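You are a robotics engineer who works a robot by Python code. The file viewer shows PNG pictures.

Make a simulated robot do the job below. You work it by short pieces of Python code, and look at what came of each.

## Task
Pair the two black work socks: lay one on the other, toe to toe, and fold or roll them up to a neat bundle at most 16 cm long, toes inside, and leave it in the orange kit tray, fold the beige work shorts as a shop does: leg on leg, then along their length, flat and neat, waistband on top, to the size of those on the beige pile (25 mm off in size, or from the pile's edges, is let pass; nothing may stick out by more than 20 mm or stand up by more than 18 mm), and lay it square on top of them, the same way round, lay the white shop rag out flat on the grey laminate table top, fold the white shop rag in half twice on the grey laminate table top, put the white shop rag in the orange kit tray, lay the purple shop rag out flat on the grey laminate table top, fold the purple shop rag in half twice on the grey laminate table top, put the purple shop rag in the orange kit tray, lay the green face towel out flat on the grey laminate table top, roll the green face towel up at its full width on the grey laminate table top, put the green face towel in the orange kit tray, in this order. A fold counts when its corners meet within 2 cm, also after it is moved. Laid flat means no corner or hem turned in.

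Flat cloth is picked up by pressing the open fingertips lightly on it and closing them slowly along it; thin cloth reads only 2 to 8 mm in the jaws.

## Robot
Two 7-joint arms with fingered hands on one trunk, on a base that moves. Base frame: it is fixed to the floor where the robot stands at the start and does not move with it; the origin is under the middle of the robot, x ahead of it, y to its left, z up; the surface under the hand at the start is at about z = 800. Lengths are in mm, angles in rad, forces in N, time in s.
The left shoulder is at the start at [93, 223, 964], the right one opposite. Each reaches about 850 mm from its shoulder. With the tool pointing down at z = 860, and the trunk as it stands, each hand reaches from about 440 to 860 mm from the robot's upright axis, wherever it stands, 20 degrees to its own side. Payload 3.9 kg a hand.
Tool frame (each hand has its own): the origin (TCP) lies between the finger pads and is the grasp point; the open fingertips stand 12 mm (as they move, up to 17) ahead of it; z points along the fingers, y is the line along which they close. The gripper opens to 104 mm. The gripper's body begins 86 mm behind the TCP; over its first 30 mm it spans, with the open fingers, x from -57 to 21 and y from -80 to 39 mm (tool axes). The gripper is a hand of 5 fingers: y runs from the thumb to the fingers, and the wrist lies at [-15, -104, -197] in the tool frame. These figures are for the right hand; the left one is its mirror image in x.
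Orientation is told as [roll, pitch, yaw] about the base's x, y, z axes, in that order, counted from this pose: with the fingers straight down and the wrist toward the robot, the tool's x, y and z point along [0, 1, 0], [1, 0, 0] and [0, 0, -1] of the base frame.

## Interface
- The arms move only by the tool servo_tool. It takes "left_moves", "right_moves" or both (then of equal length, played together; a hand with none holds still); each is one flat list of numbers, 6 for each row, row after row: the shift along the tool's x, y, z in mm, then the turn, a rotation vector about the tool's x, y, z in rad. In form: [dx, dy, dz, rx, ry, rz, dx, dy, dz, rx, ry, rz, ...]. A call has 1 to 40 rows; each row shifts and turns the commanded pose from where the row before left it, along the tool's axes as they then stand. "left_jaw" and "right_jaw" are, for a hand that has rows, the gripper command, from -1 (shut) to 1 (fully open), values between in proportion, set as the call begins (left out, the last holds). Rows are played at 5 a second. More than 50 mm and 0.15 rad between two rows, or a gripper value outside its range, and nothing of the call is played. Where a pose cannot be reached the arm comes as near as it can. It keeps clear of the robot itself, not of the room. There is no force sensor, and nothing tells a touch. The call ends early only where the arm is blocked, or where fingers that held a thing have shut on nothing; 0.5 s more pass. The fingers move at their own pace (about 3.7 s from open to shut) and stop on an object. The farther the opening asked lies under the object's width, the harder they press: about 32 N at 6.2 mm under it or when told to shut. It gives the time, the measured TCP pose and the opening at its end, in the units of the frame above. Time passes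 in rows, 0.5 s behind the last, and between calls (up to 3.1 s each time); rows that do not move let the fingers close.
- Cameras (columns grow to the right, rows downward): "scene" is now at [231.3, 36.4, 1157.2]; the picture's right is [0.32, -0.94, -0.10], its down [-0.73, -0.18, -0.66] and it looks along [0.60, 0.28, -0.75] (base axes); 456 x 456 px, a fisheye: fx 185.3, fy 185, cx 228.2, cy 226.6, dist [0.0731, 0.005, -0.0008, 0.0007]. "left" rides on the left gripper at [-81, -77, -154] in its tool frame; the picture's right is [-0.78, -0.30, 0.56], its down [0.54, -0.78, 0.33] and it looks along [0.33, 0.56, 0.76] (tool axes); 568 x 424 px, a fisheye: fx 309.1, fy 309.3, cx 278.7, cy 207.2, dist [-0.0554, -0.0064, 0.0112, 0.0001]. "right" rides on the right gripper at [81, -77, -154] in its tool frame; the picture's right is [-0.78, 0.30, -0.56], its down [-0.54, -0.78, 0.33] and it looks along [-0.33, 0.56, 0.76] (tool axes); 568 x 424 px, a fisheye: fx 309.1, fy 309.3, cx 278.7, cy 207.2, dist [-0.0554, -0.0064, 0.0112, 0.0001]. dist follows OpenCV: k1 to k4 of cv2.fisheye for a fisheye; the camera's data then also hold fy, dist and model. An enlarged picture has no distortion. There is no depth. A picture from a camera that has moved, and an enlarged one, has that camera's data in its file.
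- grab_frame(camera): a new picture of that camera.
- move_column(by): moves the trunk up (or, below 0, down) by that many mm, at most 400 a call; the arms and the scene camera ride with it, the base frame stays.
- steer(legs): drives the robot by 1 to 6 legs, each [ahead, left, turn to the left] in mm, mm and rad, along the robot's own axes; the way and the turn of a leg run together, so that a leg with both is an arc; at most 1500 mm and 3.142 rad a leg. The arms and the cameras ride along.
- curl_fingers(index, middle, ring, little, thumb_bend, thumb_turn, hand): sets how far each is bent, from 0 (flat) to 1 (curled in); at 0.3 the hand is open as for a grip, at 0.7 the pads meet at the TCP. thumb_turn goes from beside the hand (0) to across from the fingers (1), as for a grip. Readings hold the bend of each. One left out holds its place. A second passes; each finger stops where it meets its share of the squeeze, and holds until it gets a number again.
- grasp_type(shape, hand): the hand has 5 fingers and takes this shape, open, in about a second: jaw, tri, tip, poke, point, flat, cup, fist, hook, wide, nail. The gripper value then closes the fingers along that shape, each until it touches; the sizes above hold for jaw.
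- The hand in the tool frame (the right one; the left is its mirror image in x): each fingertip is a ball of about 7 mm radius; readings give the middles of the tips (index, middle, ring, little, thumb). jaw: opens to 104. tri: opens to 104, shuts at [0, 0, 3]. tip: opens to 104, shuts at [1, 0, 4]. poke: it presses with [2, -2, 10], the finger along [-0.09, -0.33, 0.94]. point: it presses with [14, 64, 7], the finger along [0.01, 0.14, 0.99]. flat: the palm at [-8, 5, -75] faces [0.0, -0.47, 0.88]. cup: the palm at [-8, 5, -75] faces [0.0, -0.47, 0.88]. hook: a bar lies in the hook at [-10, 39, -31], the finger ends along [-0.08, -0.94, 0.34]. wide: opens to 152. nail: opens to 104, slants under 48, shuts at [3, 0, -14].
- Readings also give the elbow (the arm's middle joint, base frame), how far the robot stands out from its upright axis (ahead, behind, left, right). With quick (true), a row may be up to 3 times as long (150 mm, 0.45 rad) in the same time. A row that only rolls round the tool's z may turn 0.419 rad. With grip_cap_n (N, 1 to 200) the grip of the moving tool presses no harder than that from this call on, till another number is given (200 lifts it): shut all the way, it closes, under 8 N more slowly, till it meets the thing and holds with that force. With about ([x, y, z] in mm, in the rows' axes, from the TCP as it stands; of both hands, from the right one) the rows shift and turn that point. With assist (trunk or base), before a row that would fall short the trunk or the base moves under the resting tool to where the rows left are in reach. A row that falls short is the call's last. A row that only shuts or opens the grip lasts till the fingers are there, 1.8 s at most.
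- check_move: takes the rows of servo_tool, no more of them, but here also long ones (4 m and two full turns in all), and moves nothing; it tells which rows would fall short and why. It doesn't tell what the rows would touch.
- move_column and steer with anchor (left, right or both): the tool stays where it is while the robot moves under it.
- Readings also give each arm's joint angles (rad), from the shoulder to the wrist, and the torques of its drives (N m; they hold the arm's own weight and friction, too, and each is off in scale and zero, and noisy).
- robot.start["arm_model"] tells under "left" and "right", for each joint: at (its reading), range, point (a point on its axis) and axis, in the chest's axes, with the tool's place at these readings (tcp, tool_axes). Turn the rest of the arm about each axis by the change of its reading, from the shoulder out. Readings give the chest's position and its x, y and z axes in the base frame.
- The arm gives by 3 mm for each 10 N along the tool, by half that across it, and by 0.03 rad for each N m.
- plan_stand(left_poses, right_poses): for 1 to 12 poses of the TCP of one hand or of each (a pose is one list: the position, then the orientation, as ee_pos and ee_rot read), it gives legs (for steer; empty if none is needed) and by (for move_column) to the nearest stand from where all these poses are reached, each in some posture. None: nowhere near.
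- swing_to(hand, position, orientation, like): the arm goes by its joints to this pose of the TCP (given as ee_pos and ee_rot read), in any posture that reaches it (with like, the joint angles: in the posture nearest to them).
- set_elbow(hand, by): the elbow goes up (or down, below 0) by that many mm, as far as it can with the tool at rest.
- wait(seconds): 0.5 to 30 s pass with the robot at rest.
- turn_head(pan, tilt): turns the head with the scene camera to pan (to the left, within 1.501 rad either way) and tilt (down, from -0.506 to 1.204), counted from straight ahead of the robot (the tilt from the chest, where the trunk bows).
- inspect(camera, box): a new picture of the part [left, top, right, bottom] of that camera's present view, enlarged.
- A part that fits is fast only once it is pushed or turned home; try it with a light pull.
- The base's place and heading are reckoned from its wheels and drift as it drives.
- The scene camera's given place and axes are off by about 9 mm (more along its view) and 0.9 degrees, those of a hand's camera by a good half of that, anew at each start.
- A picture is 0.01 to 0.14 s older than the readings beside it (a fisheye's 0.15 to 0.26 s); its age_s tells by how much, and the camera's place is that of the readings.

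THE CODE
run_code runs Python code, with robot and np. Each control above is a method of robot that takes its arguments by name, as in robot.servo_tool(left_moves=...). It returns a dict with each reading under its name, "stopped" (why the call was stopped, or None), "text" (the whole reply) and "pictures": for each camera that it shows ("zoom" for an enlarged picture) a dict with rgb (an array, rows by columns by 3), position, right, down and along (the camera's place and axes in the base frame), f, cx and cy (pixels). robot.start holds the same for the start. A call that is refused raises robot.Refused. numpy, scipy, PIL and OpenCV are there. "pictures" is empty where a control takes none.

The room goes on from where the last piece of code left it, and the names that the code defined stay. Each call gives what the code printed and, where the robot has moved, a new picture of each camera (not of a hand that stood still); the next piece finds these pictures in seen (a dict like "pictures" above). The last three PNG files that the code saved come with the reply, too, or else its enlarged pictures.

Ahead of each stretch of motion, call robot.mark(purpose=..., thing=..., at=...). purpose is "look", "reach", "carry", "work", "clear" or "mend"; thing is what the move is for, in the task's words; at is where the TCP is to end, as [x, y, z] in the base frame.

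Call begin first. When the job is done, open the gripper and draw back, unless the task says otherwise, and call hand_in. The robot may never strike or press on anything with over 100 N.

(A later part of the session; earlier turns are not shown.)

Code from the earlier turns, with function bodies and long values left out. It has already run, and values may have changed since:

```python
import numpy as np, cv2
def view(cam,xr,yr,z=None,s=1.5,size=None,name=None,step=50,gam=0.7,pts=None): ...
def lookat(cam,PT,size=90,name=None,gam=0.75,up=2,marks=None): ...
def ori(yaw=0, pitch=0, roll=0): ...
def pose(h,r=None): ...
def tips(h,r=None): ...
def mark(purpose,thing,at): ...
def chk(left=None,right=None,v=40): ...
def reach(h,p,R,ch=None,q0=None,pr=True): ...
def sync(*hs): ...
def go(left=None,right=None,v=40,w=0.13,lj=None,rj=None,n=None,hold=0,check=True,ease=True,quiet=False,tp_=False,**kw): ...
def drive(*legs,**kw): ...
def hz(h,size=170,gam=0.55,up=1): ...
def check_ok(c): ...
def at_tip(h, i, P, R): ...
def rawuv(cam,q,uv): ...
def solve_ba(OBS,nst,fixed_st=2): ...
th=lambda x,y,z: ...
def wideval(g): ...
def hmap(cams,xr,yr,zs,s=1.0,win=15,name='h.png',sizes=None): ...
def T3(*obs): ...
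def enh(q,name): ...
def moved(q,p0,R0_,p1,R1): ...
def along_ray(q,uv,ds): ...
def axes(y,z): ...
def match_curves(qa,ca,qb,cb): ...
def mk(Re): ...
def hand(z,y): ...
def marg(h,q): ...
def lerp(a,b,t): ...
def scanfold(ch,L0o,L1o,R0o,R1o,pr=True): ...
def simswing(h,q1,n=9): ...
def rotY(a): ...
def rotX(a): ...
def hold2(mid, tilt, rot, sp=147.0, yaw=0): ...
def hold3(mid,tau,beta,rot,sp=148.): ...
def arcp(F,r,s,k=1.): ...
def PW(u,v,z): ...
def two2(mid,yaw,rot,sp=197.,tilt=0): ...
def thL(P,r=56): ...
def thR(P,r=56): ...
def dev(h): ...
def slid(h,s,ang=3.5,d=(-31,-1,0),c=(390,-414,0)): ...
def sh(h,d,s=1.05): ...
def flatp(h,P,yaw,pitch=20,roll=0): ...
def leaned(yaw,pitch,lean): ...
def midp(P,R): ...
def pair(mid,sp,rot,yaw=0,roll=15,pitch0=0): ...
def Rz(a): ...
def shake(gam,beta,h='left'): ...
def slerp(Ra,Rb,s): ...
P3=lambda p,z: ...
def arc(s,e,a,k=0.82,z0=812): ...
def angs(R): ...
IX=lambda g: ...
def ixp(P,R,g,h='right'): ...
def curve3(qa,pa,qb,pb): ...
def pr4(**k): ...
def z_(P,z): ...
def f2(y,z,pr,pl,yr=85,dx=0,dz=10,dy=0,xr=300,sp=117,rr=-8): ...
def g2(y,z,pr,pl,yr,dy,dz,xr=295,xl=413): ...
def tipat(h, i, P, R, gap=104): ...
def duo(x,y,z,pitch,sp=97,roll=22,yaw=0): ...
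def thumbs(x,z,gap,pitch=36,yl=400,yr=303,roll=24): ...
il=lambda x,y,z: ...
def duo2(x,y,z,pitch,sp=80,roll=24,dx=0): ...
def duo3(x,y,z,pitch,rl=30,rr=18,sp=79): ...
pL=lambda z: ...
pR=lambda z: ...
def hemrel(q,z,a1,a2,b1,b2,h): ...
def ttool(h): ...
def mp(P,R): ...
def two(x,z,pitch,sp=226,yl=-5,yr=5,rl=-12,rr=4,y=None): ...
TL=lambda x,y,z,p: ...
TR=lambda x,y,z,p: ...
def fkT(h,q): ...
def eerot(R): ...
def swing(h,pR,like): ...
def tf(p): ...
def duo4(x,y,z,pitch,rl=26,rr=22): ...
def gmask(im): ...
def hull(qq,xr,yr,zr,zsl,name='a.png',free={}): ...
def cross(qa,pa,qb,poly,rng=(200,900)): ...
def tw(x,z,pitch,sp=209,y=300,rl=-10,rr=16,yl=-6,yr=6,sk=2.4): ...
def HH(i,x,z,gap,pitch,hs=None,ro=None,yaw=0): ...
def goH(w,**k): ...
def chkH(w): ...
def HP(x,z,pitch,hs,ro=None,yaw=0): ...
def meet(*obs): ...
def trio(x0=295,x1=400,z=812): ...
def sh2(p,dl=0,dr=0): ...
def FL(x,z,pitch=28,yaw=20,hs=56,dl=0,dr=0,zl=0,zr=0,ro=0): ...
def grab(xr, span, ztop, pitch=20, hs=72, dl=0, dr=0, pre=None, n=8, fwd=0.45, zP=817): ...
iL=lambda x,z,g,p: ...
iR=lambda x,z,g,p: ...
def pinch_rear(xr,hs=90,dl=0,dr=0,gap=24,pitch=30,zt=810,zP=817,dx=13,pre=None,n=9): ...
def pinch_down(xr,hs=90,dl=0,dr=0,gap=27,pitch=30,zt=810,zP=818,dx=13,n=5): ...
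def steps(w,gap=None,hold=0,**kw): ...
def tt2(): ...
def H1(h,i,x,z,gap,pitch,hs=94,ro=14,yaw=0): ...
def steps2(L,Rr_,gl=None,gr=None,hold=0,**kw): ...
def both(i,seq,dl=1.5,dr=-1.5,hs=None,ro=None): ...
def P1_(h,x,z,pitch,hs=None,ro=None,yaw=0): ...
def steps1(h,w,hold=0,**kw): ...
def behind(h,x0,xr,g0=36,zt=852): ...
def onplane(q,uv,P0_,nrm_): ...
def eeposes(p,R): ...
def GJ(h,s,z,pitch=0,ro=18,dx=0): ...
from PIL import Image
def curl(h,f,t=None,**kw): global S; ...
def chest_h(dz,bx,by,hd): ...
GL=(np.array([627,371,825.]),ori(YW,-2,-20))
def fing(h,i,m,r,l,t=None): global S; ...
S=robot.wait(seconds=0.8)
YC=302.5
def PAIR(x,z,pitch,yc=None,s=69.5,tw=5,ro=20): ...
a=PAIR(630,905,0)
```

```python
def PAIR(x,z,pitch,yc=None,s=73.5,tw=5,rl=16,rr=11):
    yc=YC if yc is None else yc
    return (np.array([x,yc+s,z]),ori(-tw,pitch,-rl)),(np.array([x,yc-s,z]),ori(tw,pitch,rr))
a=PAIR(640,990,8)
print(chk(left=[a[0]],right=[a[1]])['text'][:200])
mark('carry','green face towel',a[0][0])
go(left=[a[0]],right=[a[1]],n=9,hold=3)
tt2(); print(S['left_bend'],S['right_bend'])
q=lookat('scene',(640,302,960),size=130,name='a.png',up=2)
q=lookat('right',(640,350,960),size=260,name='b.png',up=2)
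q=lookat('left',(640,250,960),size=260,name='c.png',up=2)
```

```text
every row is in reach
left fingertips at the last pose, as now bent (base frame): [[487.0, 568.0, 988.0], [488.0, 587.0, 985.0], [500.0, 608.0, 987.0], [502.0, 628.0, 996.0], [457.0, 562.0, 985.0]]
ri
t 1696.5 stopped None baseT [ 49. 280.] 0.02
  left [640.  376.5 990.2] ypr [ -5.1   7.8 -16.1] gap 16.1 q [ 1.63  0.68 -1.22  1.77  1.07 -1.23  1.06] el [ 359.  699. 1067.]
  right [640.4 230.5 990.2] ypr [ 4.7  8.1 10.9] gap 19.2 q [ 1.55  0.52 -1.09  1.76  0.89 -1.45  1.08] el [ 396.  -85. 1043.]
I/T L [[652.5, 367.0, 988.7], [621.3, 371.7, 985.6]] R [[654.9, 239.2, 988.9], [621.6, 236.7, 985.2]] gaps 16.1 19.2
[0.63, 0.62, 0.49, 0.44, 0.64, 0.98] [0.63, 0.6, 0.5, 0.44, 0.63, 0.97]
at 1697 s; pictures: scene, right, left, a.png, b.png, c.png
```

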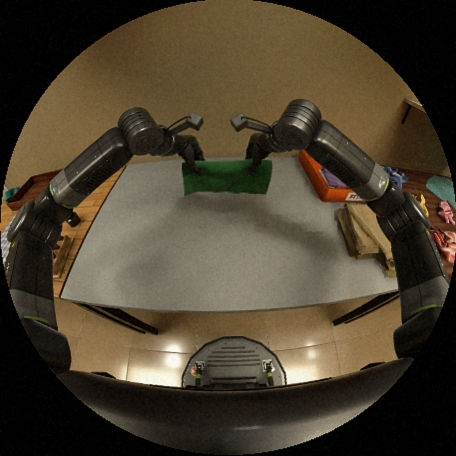

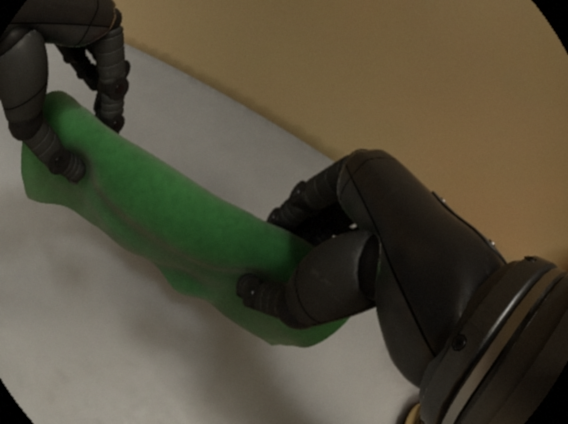

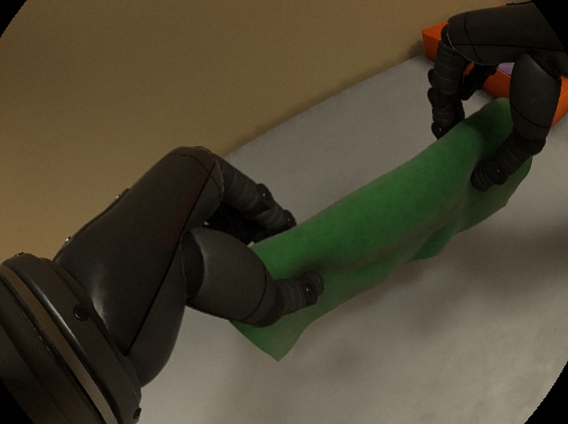

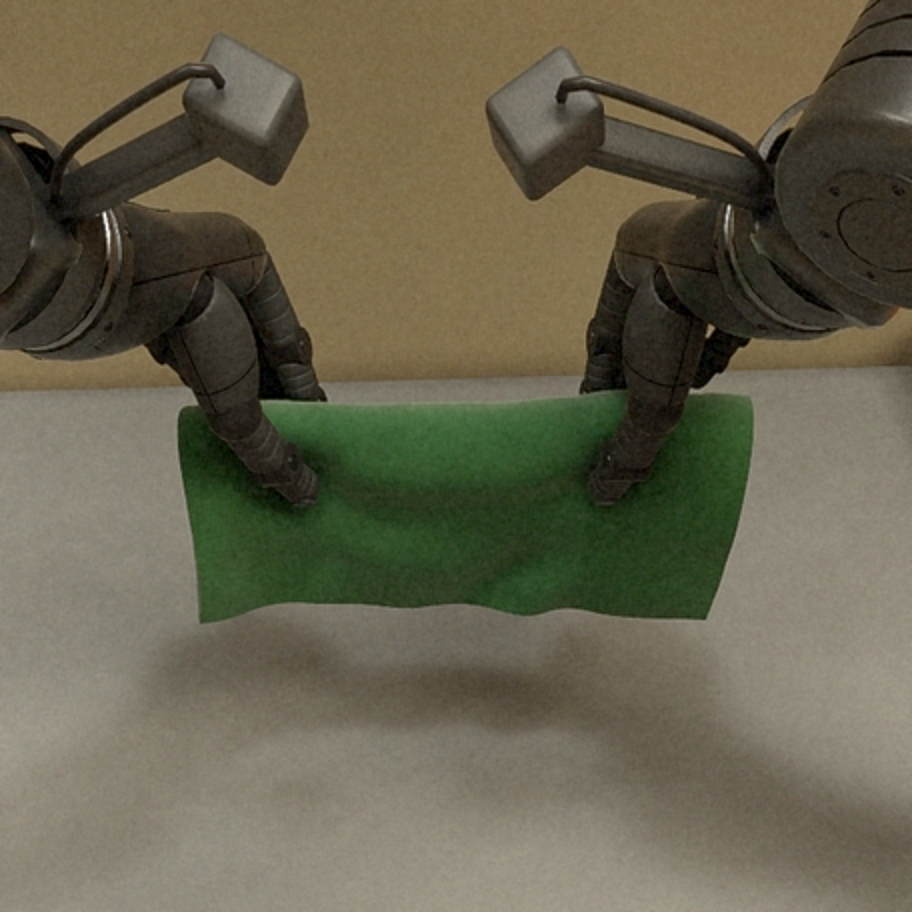

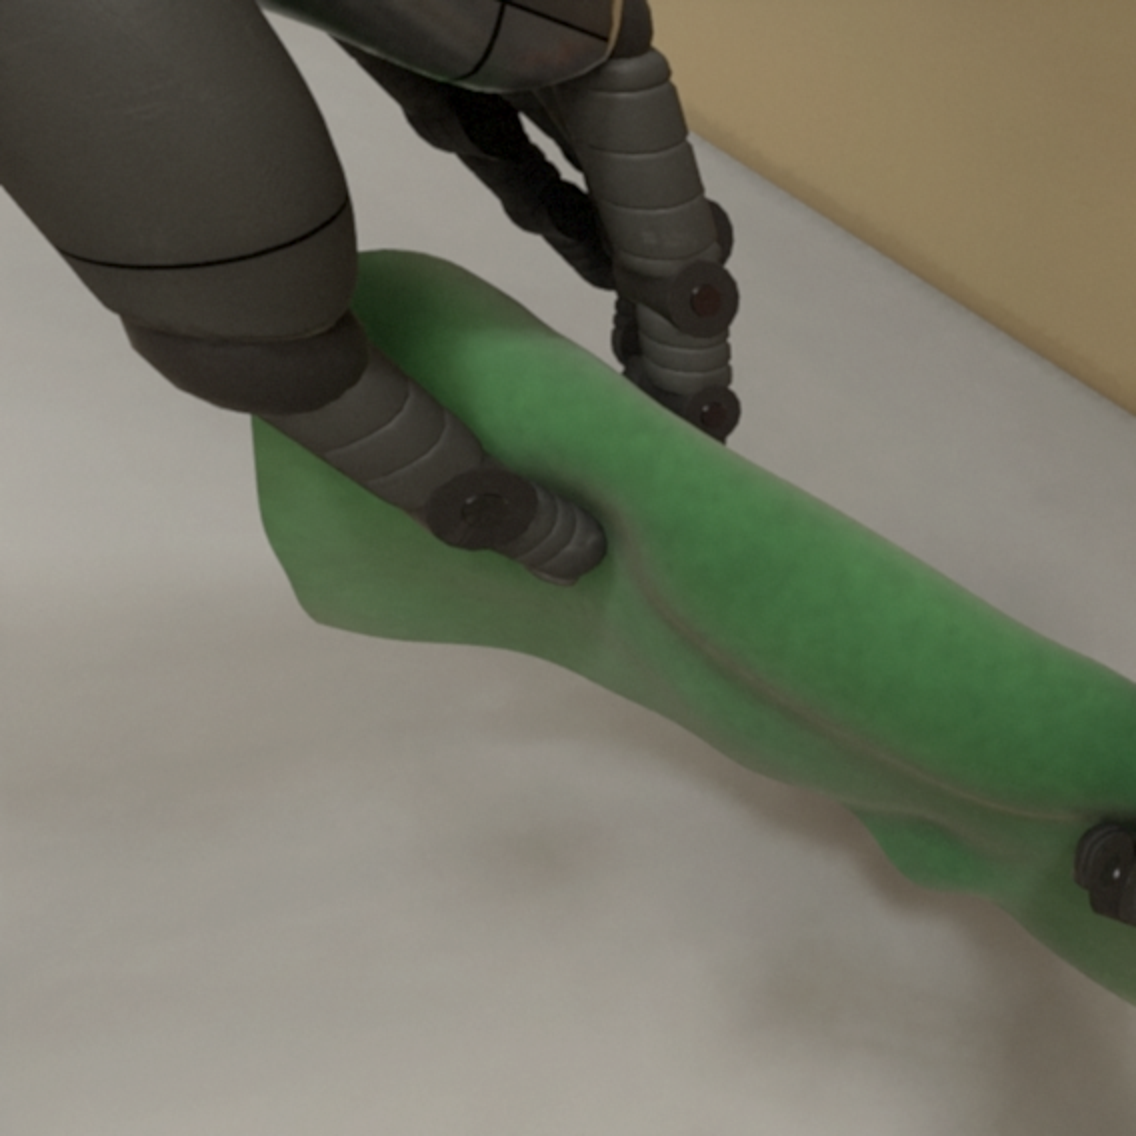

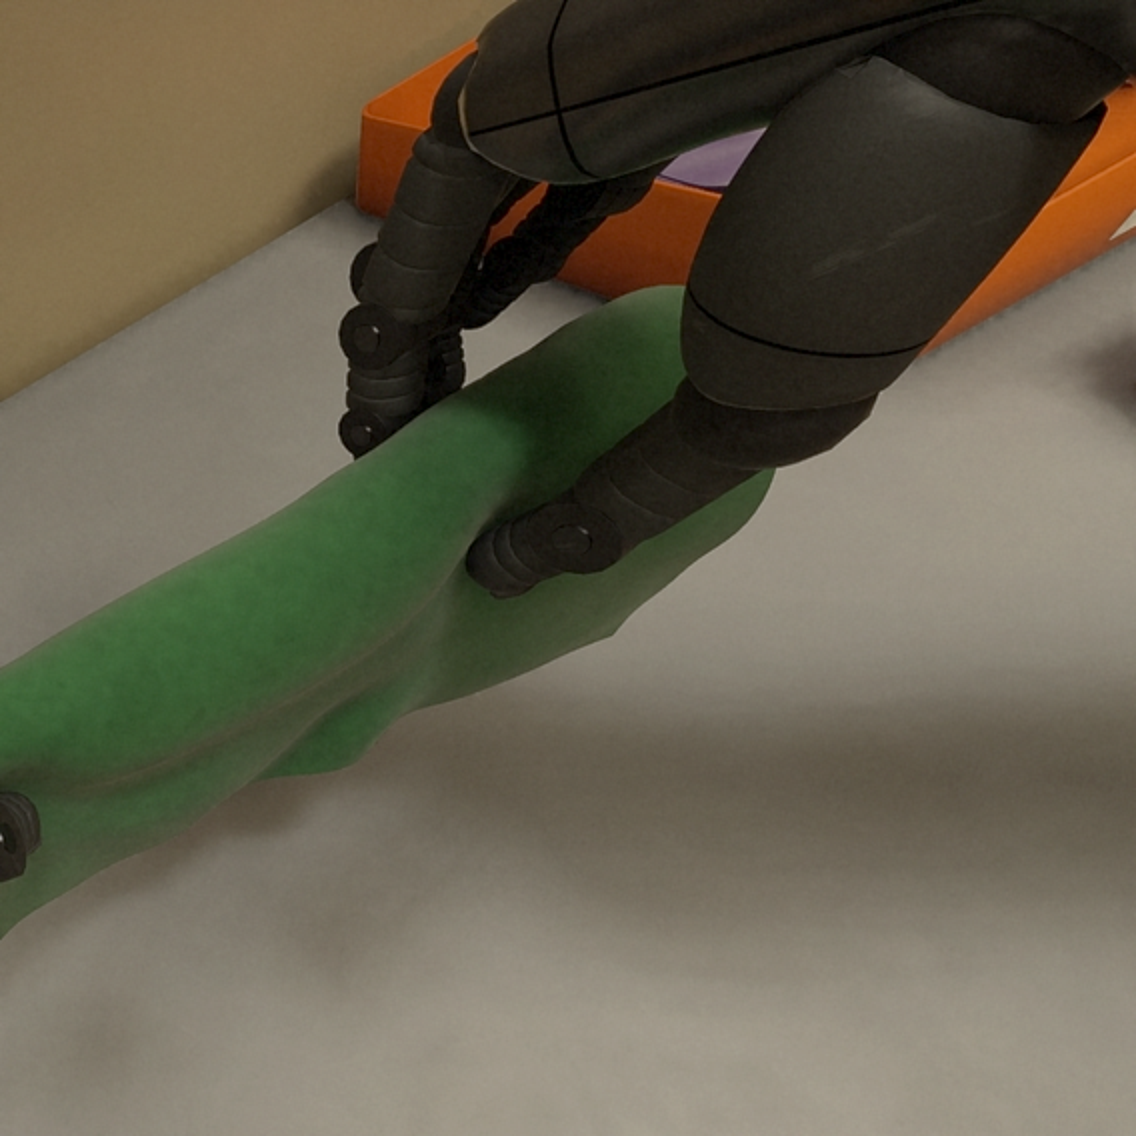

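```python
mark('carry','green face towel',(686,-94,990))
print(S['robot x, y, heading'])
drive([37,-471,-0.02])
sync()
tt2(); print(S['left_bend'],S['right_bend'])
for h in ('left','right'):
    p,R=pose(h); print(h,np.round(p,1),np.round(angs(R),1))
```

```text
[-49.6, 279.4, 0.369]
t 1700.0 stopped None baseT [  86. -195.] -0.0
  left [ 680.7 -106.3  990.2] ypr [ -6.1   7.8 -16.1] gap 16.1 q [ 1.63  0.68 -1.22  1.77  1.07 -1.23  1.06] el [ 405.  220. 1067.]
  right [ 678.4 -252.6  990.1] ypr [ 3.8  8.1 11. ] gap 19.2 q [ 1.55  0.52 -1.09  1.76  0.89 -1.45  1.08] el [ 429. -563. 1043.]
I/T L [[693.1, -116.0, 988.7], [662.0, -110.8, 985.6]] R [[693.0, -244.1, 988.8], [659.7, -246.0, 985.1]] gaps 16.1 19.2
[0.63, 0.62, 0.49, 0.44, 0.64, 0.98] [0.63, 0.6, 0.5, 0.44, 0.63, 0.97]
left [ 680.7 -106.3  990.2] [ -6.1   7.8 -16.1]
right [ 678.4 -252.6  990.1] [ 3.8  8.1 11. ]
at 1700 s; pictures: scene, right, left
```

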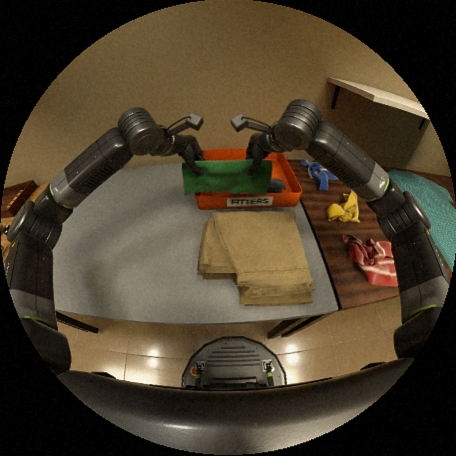

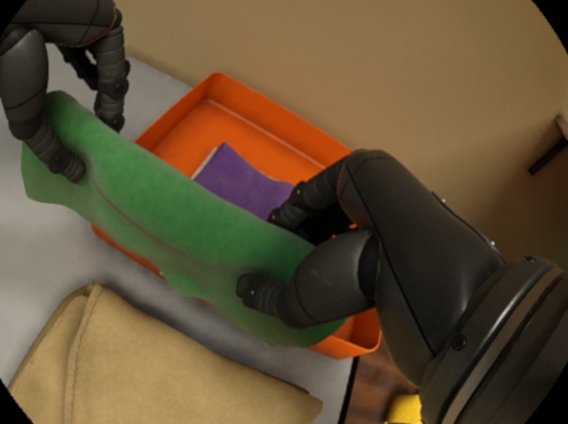

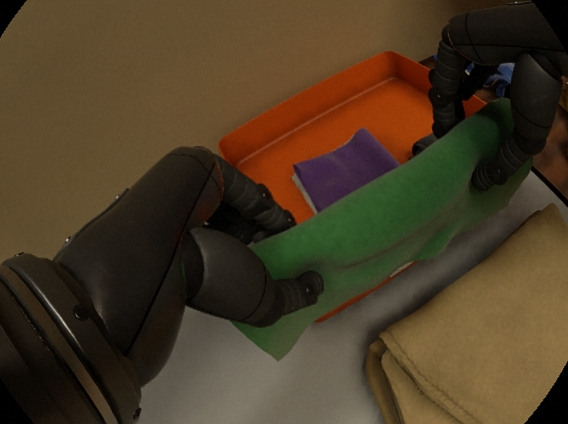

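```python
view('left',(680,1080),(-500,-40),z=828,s=2.2,name='a.png',gam=0.8)
view('right',(680,1080),(-500,-40),z=828,s=2.2,name='b.png',gam=0.8)
view('scene',(300,760),(-500,-40),z=855,s=2.2,name='c.png')
```

```text
at 1701 s; pictures: a.png, b.png, c.png
```

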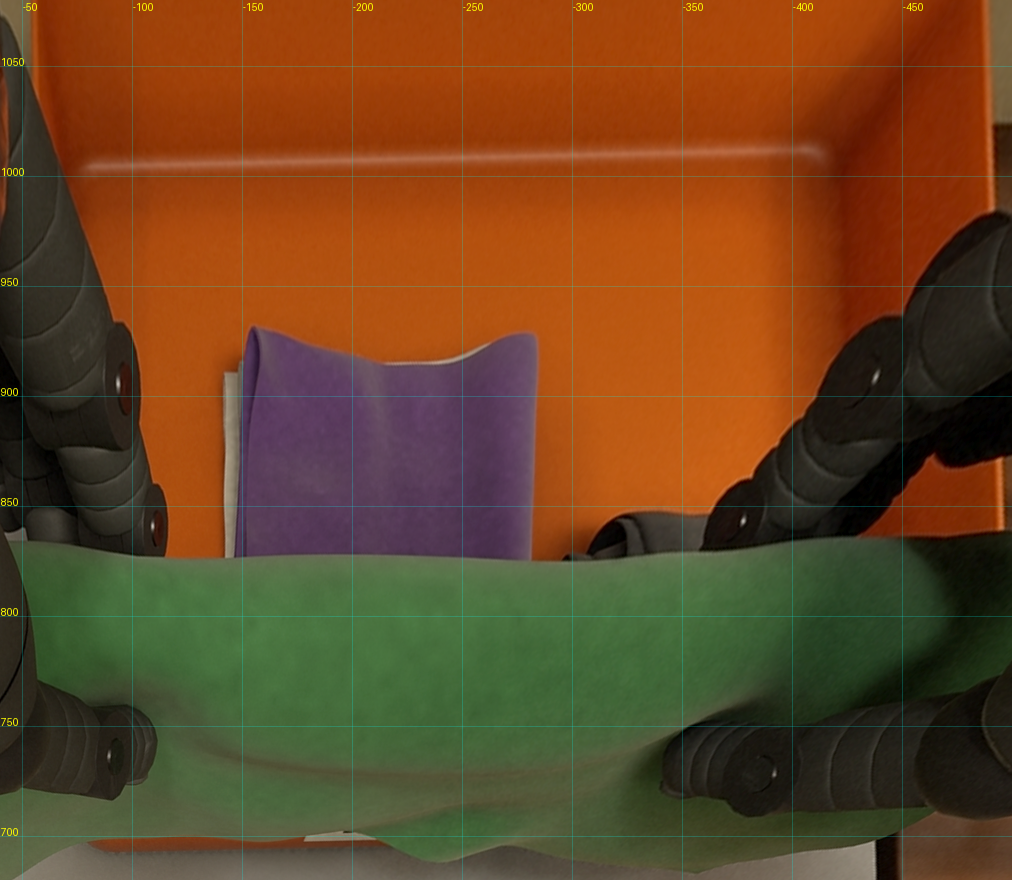

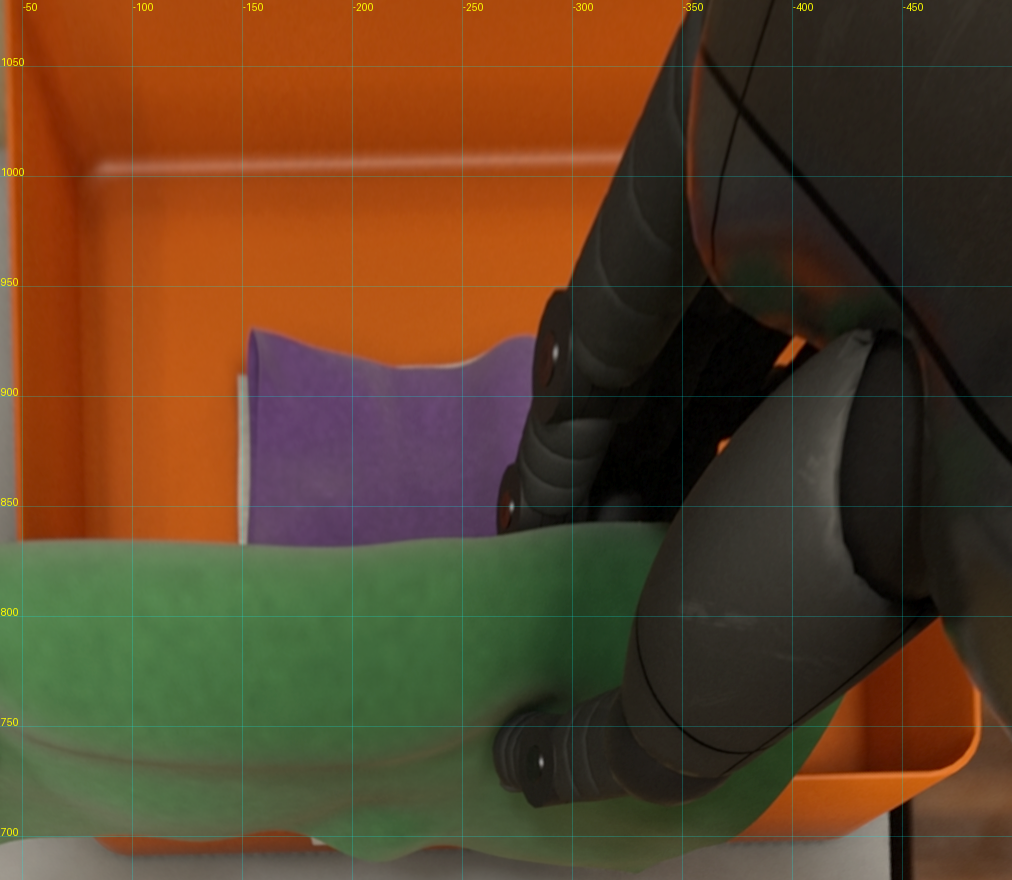

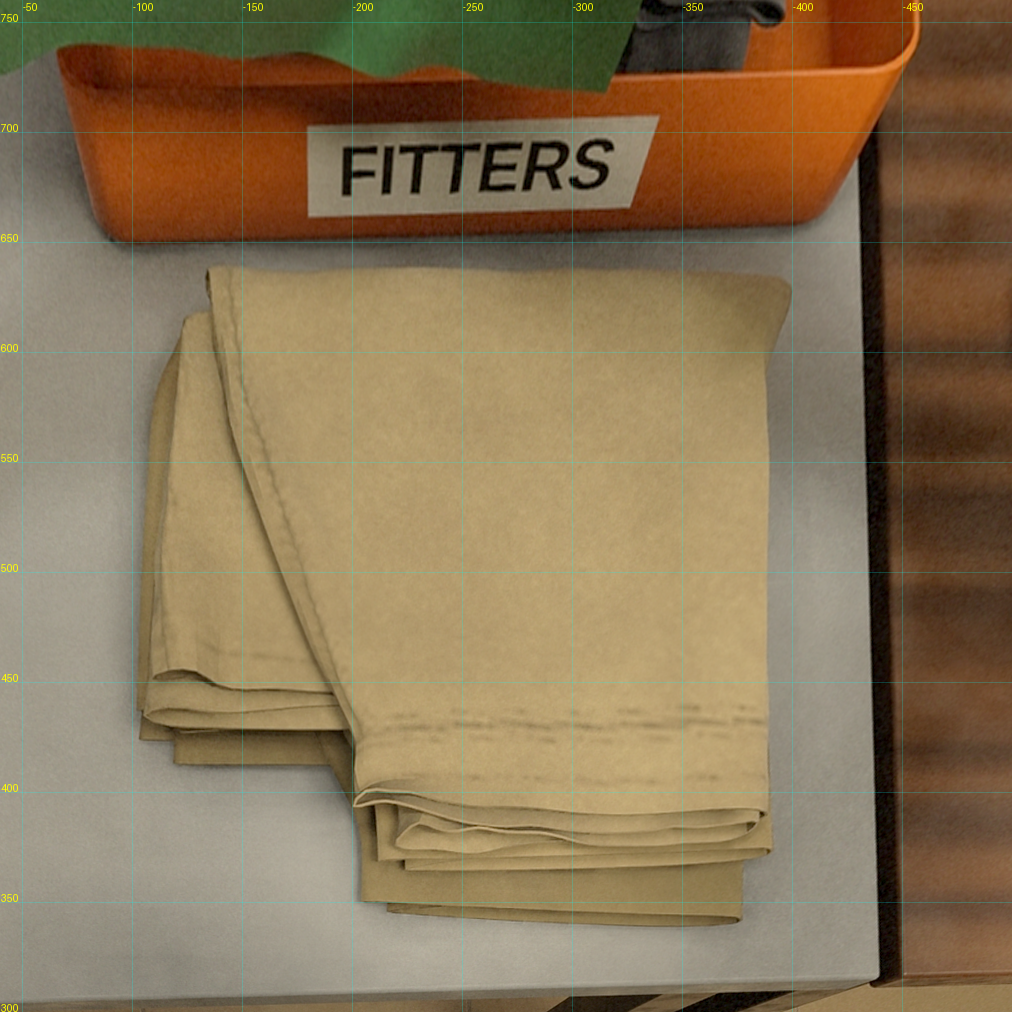

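```python
YC=-220
cands=[(918,900,24),(885,878,18),(860,860,12),(875,853,10),(895,853,14),(880,960,20)]
for dz,bx in ((100,104),(50,104),(50,86)):
    print('col',dz,'base',bx)
    for x,z,pt in cands[:1]+cands[3:5]:
        a=PAIR(x,z,pt)
        reach('left',*a[0],ch=chest_h(dz,bx,-195,0)); reach('right',*a[1],ch=chest_h(dz,bx,-195,0))
print(S['stands out'],S['trunk travel left (down, up)'],S['chest position'])
q=lookat('left',(880,-215,828),size=120,name='a.png',up=2)
```

```text
col 100 base 104
left [ 918. -146.  900.] [ -5.  24. -16.] q [ 1.5   0.16 -1.16  0.71  0.9  -0.56  0.57] err 0.0 0.0 el [ 478.   61. 1015.]
right [ 918. -294.  900.] [ 5. 24. 11.] q [ 1.48  0.24 -1.12  0.79  0.81 -0.63  0.56] err 0.0 0.0 el [ 473. -481. 1009.]
left [ 875. -146.  853.] [ -5.  10. -16.] q [ 1.47  0.18 -1.17  0.77  1.   -0.78  0.56] err 0.0 0.0 el [ 475.   68. 1007.]
right [ 875. -294.  853.] [ 5. 10. 11.] q [ 1.46  0.26 -1.14  0.83  0.93 -0.84  0.53] err 0.0 0.0 el [ 471. -486. 1003.]
left [ 895. -146.  853.] [ -5.  14. -16.] q [ 1.47  0.14 -1.17  0.66  1.01 -0.68  0.5 ] err 0.0 0.0 el [ 477.   54. 1008.]
right [ 895. -294.  853.] [ 5. 14. 11.] q [ 1.46  0.22 -1.13  0.74  0.92 -0.74  0.49] err 0.0 0.0 el [ 473. -474. 1003.]
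col 50 base 104
left [ 918. -146.  900.] [ -5.  24. -16.] q [ 1.62  0.25 -1.13  0.92  0.84 -0.72  0.68] err 0.0 0.0 el [497.  89. 974.]
right [ 918. -294.  900.] [ 5. 24. 11.] q [ 1.6   0.32 -1.09  0.98  0.78 -0.79  0.63] err 0.0 0.0 el [ 491. -505.  969.]
left [ 875. -146.  853.] [ -5.  10. -16.] q [ 1.61  0.27 -1.17  0.98  0.98 -0.92  0.68] err 0.0 0.0 el [495.  96. 970.]
right [ 875. -294.  853.] [ 5. 10. 11.] q [ 1.6   0.34 -1.16  1.02  0.95 -0.97  0.63] err 0.0 0.0 el [ 489. -513.  969.]
left [ 895. -146.  853.] [ -5.  14. -16.] q [ 1.59  0.24 -1.15  0.91  0.94 -0.83  0.65] err 0.0 0.0 el [496.  87. 966.]
right [ 895. -294.  853.] [ 5. 14. 11.] q [ 1.59  0.31 -1.13  0.96  0.9  -0.89  0.6 ] err 0.0 0.0 el [ 491. -503.  964.]
col 50 base 86
left [ 918. -146.  900.] [ -5.  24. -16.] q [ 1.65  0.18 -1.15  0.76  0.93 -0.66  0.57] err 0.0 0.0 el [484.  68. 984.]
right [ 918. -294.  900.] [ 5. 24. 11.] q [ 1.63  0.26 -1.1   0.83  0.85 -0.73  0.55] err 0.0 0.0 el [ 480. -486.  979.]
left [ 875. -146.  853.] [ -5.  10. -16.] q [ 1.63  0.21 -1.17  0.83  1.03 -0.88  0.59] err 0.0 0.0 el [482.  76. 977.]
right [ 875. -294.  853.] [ 5. 10. 11.] q [ 1.62  0.28 -1.15  0.88  0.98 -0.94  0.55] err 0.0 0.0 el [ 477. -493.  975.]
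left [ 895. -146.  853.] [ -5.  14. -16.] q [ 1.63  0.17 -1.16  0.74  1.02 -0.78  0.54] err 0.0 0.0 el [483.  65. 976.]
right [ 895. -294.  853.] [ 5. 14. 11.] q [ 1.62  0.25 -1.13  0.81  0.95 -0.85  0.51] err 0.0 0.0 el [ 479. -483.  972.]
[650.0, 410.0, 490.0, 440.0] [-201.0, 191.0] [160.7, -147.2, 1083.8]
at 1701 s; pictures: a.png
```

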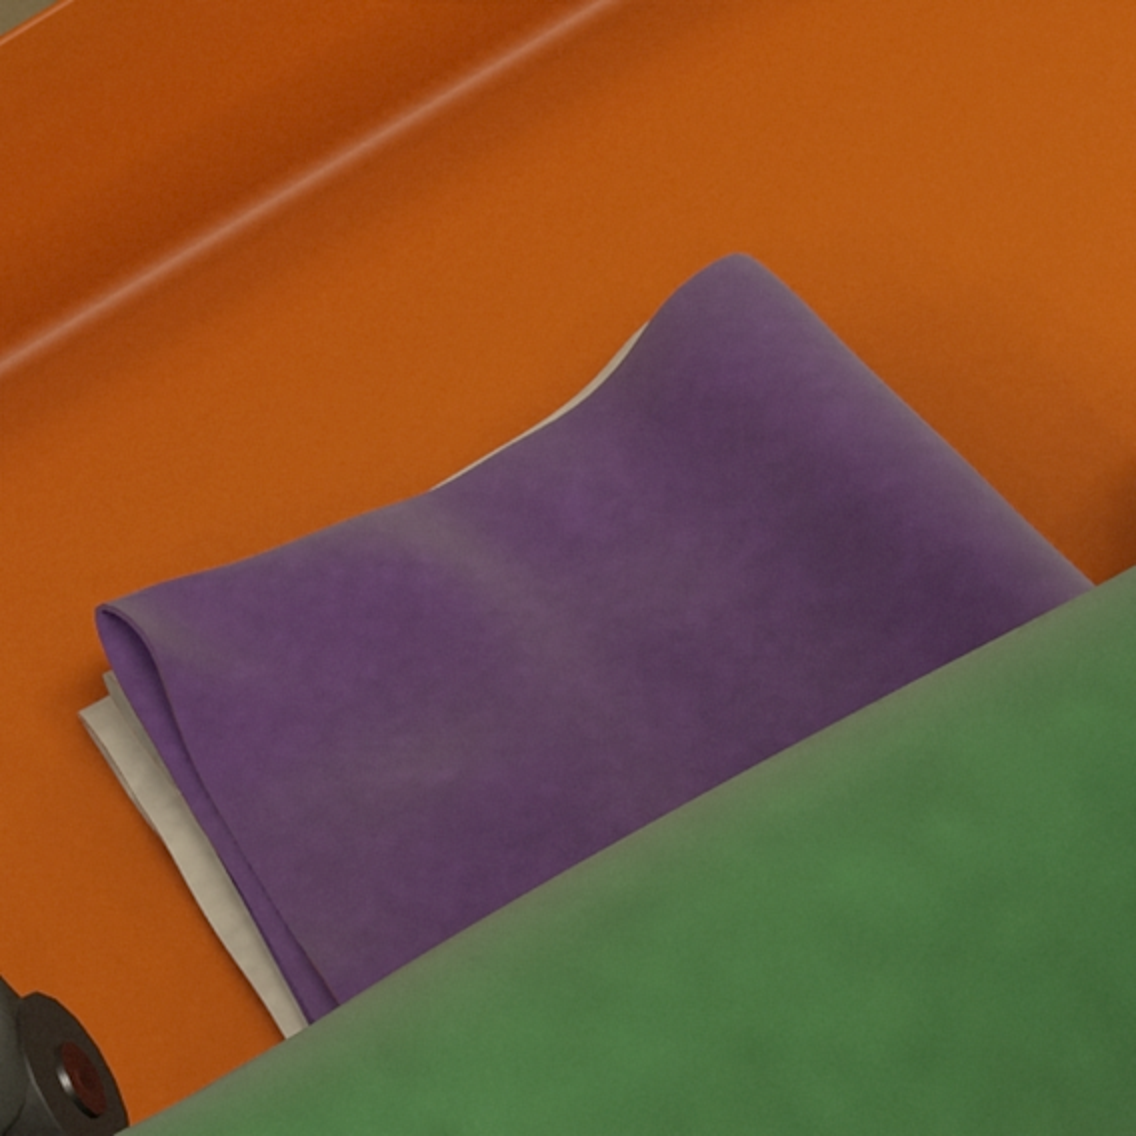

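```python
for yc in (-275,):
  for dz,bx,hd in ((50,104,-3),(25,104,-3),(0,104,-3),(25,115,-3)):
    print('col',dz,'base',bx,'hd',hd)
    for x,z,pt in ((1008,872,30),(975,832,20),(995,826,26)):
        a=PAIR(x,z,pt,yc=yc)
        reach('left',*a[0],ch=chest_h(dz,bx,-200,hd)); reach('right',*a[1],ch=chest_h(dz,bx,-200,hd))
a=PAIR(1008,872,30,yc=-275); b=PAIR(975,832,20,yc=-275)
r=robot.plan_stand(left_poses=[eeposes(*a[0]),eeposes(*b[0])],right_poses=[eeposes(*a[1]),eeposes(*b[1])])
print(r['text'])
```

```text
col 50 base 104 hd -3
left [1008. -202.  872.] [ -5.  30. -16.] q [ 1.68 -0.11 -0.88  0.13  1.02 -0.33  0.09] err 22.5 0.03 el [511. -51. 998.]
right [1008. -348.  872.] [ 5. 30. 11.] q [ 1.7  -0.02 -1.03  0.13  1.42 -0.37 -0.26] err 26.5 0.03 el [ 494. -422. 1000.]
left [ 975. -202.  832.] [ -5.  20. -16.] q [ 1.67 -0.11 -0.98  0.14  1.09 -0.49  0.16] err 12.6 0.02 el [510. -52. 993.]
right [ 975. -348.  832.] [ 5. 20. 11.] q [ 1.67 -0.03 -0.82  0.13  1.11 -0.54 -0.15] err 16.7 0.03 el [ 494. -421.  995.]
left [ 995. -202.  826.] [ -5.  26. -16.] q [ 1.64 -0.1  -1.07  0.13  1.18 -0.34  0.12] err 20.8 0.02 el [509. -51. 982.]
right [ 995. -348.  826.] [ 5. 26. 11.] q [ 1.64 -0.03 -0.92  0.13  1.29 -0.39 -0.25] err 24.5 0.03 el [ 493. -421.  983.]
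col 25 base 104 hd -3
left [1008. -202.  872.] [ -5.  30. -16.] q [ 1.76 -0.11 -0.84  0.14  0.97 -0.39  0.11] err 12.0 0.01 el [522. -51. 984.]
right [1008. -348.  872.] [ 5. 30. 11.] q [ 1.78 -0.02 -0.99  0.13  1.36 -0.42 -0.22] err 16.3 0.02 el [ 505. -423.  986.]
left [ 975. -202.  832.] [ -5.  20. -16.] q [ 1.75 -0.1  -0.97  0.16  1.06 -0.55  0.19] err 2.6 0.0 el [522. -49. 978.]
right [ 975. -348.  832.] [ 5. 20. 11.] q [ 1.76 -0.02 -0.96  0.14  1.23 -0.59 -0.11] err 6.9 0.01 el [ 505. -423.  981.]
left [ 995. -202.  826.] [ -5.  26. -16.] q [ 1.71 -0.11 -0.9   0.14  1.02 -0.4   0.12] err 9.1 0.01 el [521. -51. 967.]
right [ 995. -348.  826.] [ 5. 26. 11.] q [ 1.73 -0.02 -1.    0.14  1.34 -0.44 -0.21] err 13.2 0.02 el [ 505. -423.  969.]
col 0 base 104 hd -3
left [1008. -202.  872.] [ -5.  30. -16.] q [ 1.85 -0.09 -1.05  0.16  1.14 -0.44  0.16] err 3.0 0.0 el [533. -49. 970.]
right [1008. -348.  872.] [ 5. 30. 11.] q [ 1.86 -0.02 -0.98  0.14  1.32 -0.48 -0.18] err 7.6 0.01 el [ 516. -424.  972.]
left [ 975. -202.  832.] [ -5.  20. -16.] q [ 1.79  0.03 -1.16  0.44  1.05 -0.65  0.44] err 0.1 0.0 el [538. -10. 948.]
right [ 975. -348.  832.] [ 5. 20. 11.] q [ 1.81  0.04 -1.02  0.29  1.18 -0.67  0.03] err 0.3 0.0 el [ 515. -444.  956.]
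left [ 995. -202.  826.] [ -5.  26. -16.] q [ 1.78 -0.04 -1.13  0.28  1.1  -0.47  0.3 ] err 0.4 0.0 el [535. -33. 945.]
right [ 995. -348.  826.] [ 5. 26. 11.] q [ 1.8  -0.01 -0.94  0.15  1.25 -0.51 -0.16] err 3.4 0.01 el [ 516. -426.  954.]
col 25 base 115 hd -3
left [1008. -202.  872.] [ -5.  30. -16.] q [ 1.77 -0.09 -1.02  0.16  1.11 -0.4   0.16] err 2.6 0.0 el [533. -48. 983.]
right [1008. -348.  872.] [ 5. 30. 11.] q [ 1.78 -0.02 -0.99  0.14  1.35 -0.44 -0.22] err 6.9 0.01 el [ 516. -424.  986.]
left [ 975. -202.  832.] [ -5.  20. -16.] q [ 1.71  0.03 -1.17  0.44  1.04 -0.6   0.45] err 0.1 0.0 el [537. -10. 962.]
right [ 975. -348.  832.] [ 5. 20. 11.] q [ 1.73  0.05 -1.03  0.31  1.19 -0.62  0.03] err 0.3 0.0 el [ 515. -447.  968.]
left [ 995. -202.  826.] [ -5.  26. -16.] q [ 1.7  -0.06 -1.12  0.24  1.11 -0.42  0.26] err 0.6 0.0 el [534. -38. 961.]
right [ 995. -348.  826.] [ 5. 26. 11.] q [ 1.72 -0.01 -0.94  0.15  1.28 -0.46 -0.2 ] err 3.9 0.01 el [ 516. -425.  968.]
legs: [[225.0, 75.0, 0.0]]
by: 100.0
at 1701 s; pictures: scene
```

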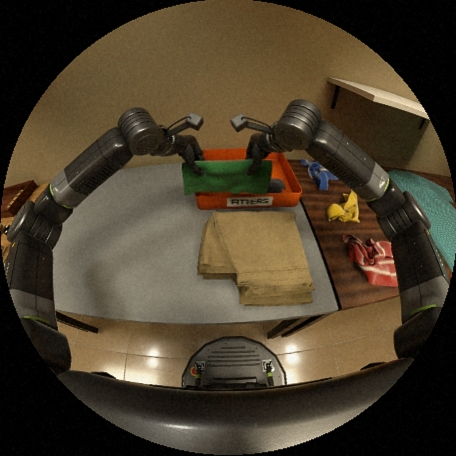

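```python
view('scene',(-100,700),(-700,300),z=0,s=1.0,name='a.png',step=100,gam=0.6)
view('scene',(-100,700),(-700,300),z=280,s=1.0,name='b.png',step=100,gam=0.6)
r=robot.inspect(camera='scene',box=[150,290,350,430]); Image.fromarray((255*(r['pictures']['zoom']['rgb']/255.)**0.55).astype(np.uint8)).resize((1000,1000)).save('/tmp/c.png')
print(r['pictures']['zoom']['position'], robot.start['stands out'], robot.start['robot x, y, heading'])
```

```text
[ 291.2  -99.4 1275.1] [510.0, 450.0, 610.0, 290.0] [-2.6, 0.9, 0.004]
at 1701 s; pictures: a.png, b.png, c.png
```

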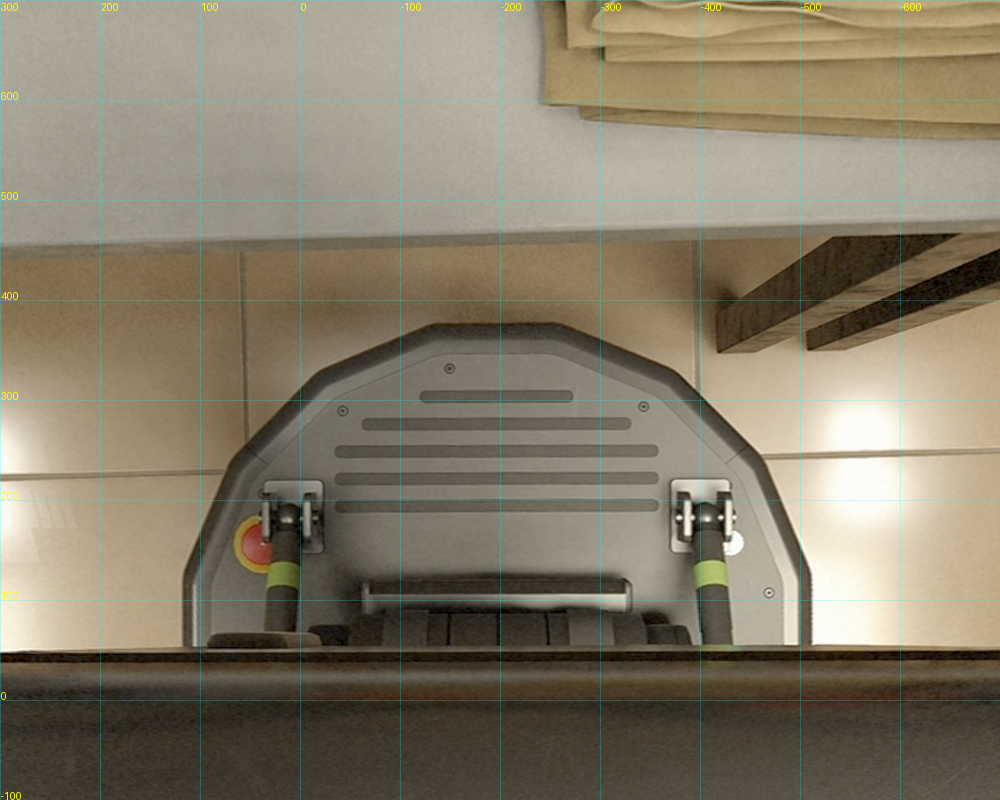

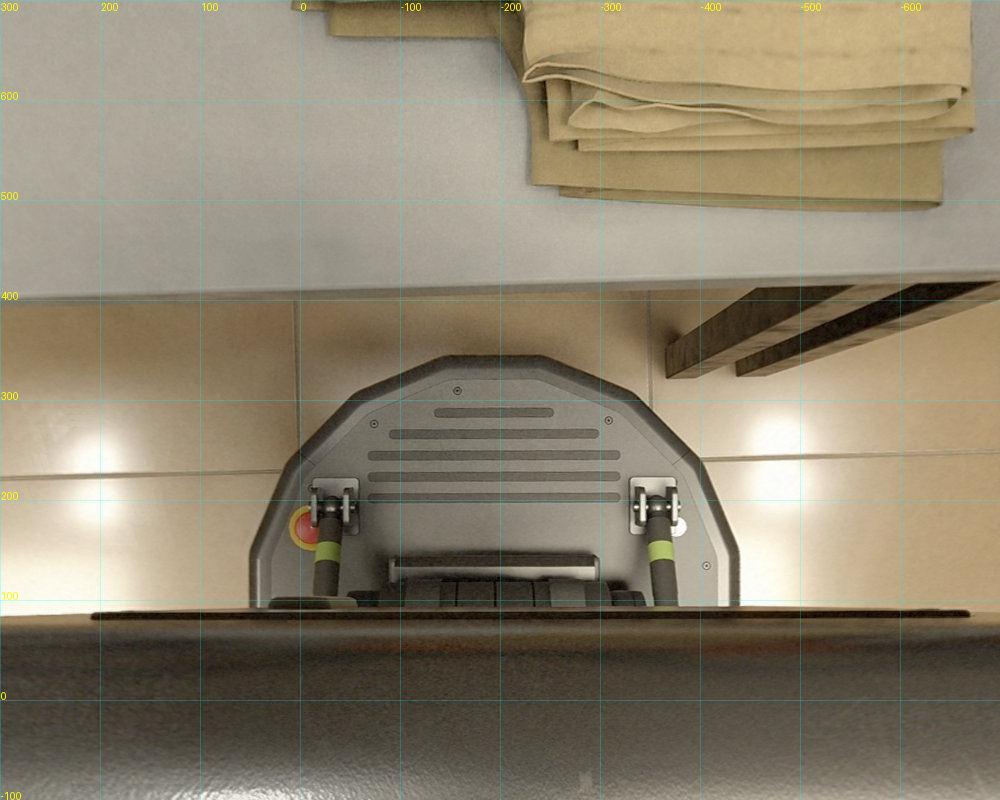

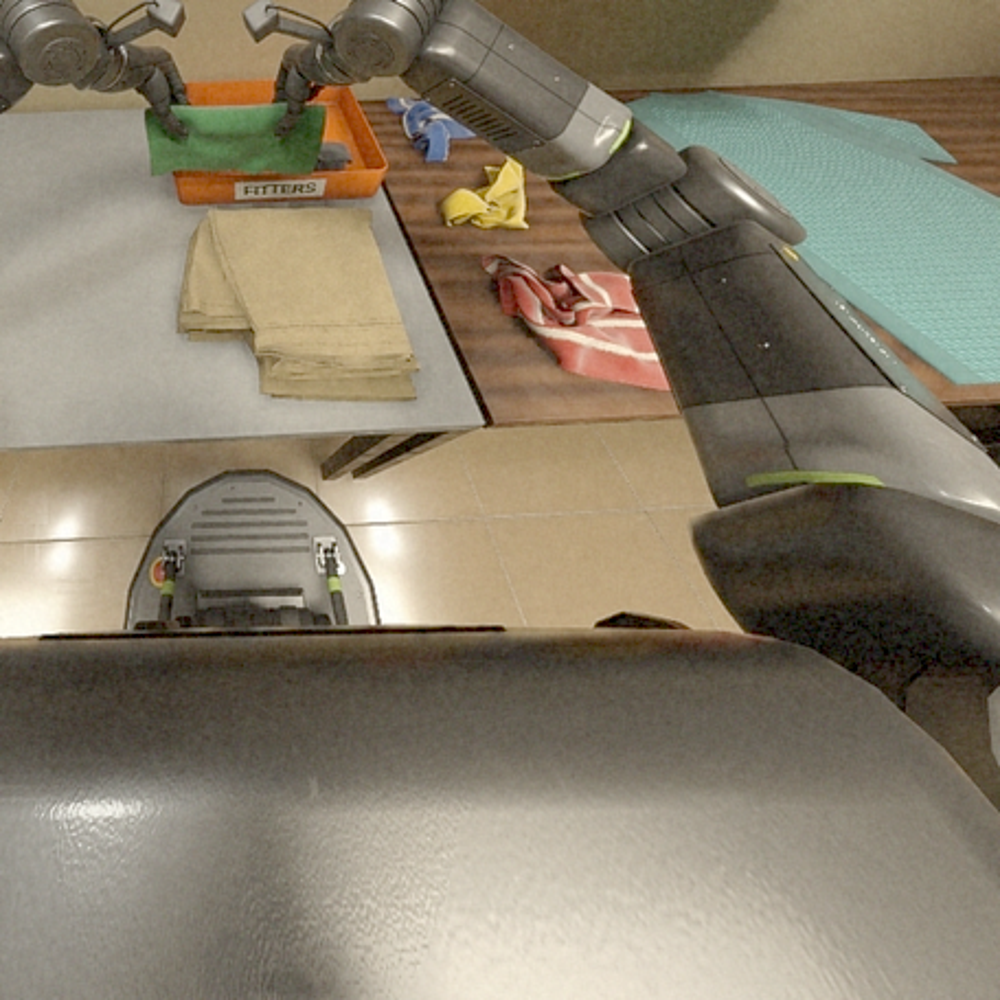

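```python
YC=-220
a=PAIR(908,930,16)
mark('carry','green face towel',a[0][0])
drive([35,0,0.0]); sync()
W=[PAIR(790,988,10,yc=-205),PAIR(872,968,14),a]
print(chk(left=[w[0] for w in W],right=[w[1] for w in W])['text'][:120])
go(left=[w[0] for w in W],right=[w[1] for w in W],n=14,hold=4)
tt2()
q=lookat('scene',(870,-230,860),size=110,name='a.png',up=2)
view('left',(720,1000),(-420,-50),z=826,s=2.8,name='b.png',gam=0.8)
view('right',(720,1000),(-420,-50),z=826,s=2.8,name='c.png',gam=0.8)
```

```text
t 1703.0 stopped None baseT [ 125. -192.] 0.001
  left [ 714.9 -106.1  990.3] ypr [ -6.1   7.8 -16.1] gap 16.1 q [ 1.63  0.68 -1.22  1.77  1.07 -1.23  1.06] el [ 439.  220. 1067.]
  right [ 712.7 -252.3  990.3] ypr [ 3.8  8.1 11. ] gap 19.1 q [ 1.55  0.52 -1.09  1.76  0.89 -1.45  1.08] el [ 463. -563. 1043.]
every row is in reach
left fingertips at the last pose, as now bent (base frame): [[919.0, 169.0, 930.0], [919.0, 187.0,
t 1707.1 stopped None baseT [ 124. -192.] 0.001
  left [ 908.4 -147.   929.2] ypr [ -5.3  15.9 -15.9] gap 15.9 q [ 1.58  0.2  -1.23  0.8   1.03 -0.77  0.6 ] el [ 495.   77. 1046.]
  right [ 908.4 -293.5  929.2] ypr [ 4.8 15.8 11.1] gap 18.7 q [ 1.52  0.27 -1.08  0.87  0.9  -0.87  0.53] el [ 489. -488. 1031.]
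I/T L [[921.0, -156.5, 929.5], [890.6, -151.8, 922.1]] R [[922.9, -284.7, 929.9], [890.4, -287.2, 921.8]] gaps 15.9 18.7
at 1707 s; pictures: scene, right, left, a.png, b.png, c.png
```

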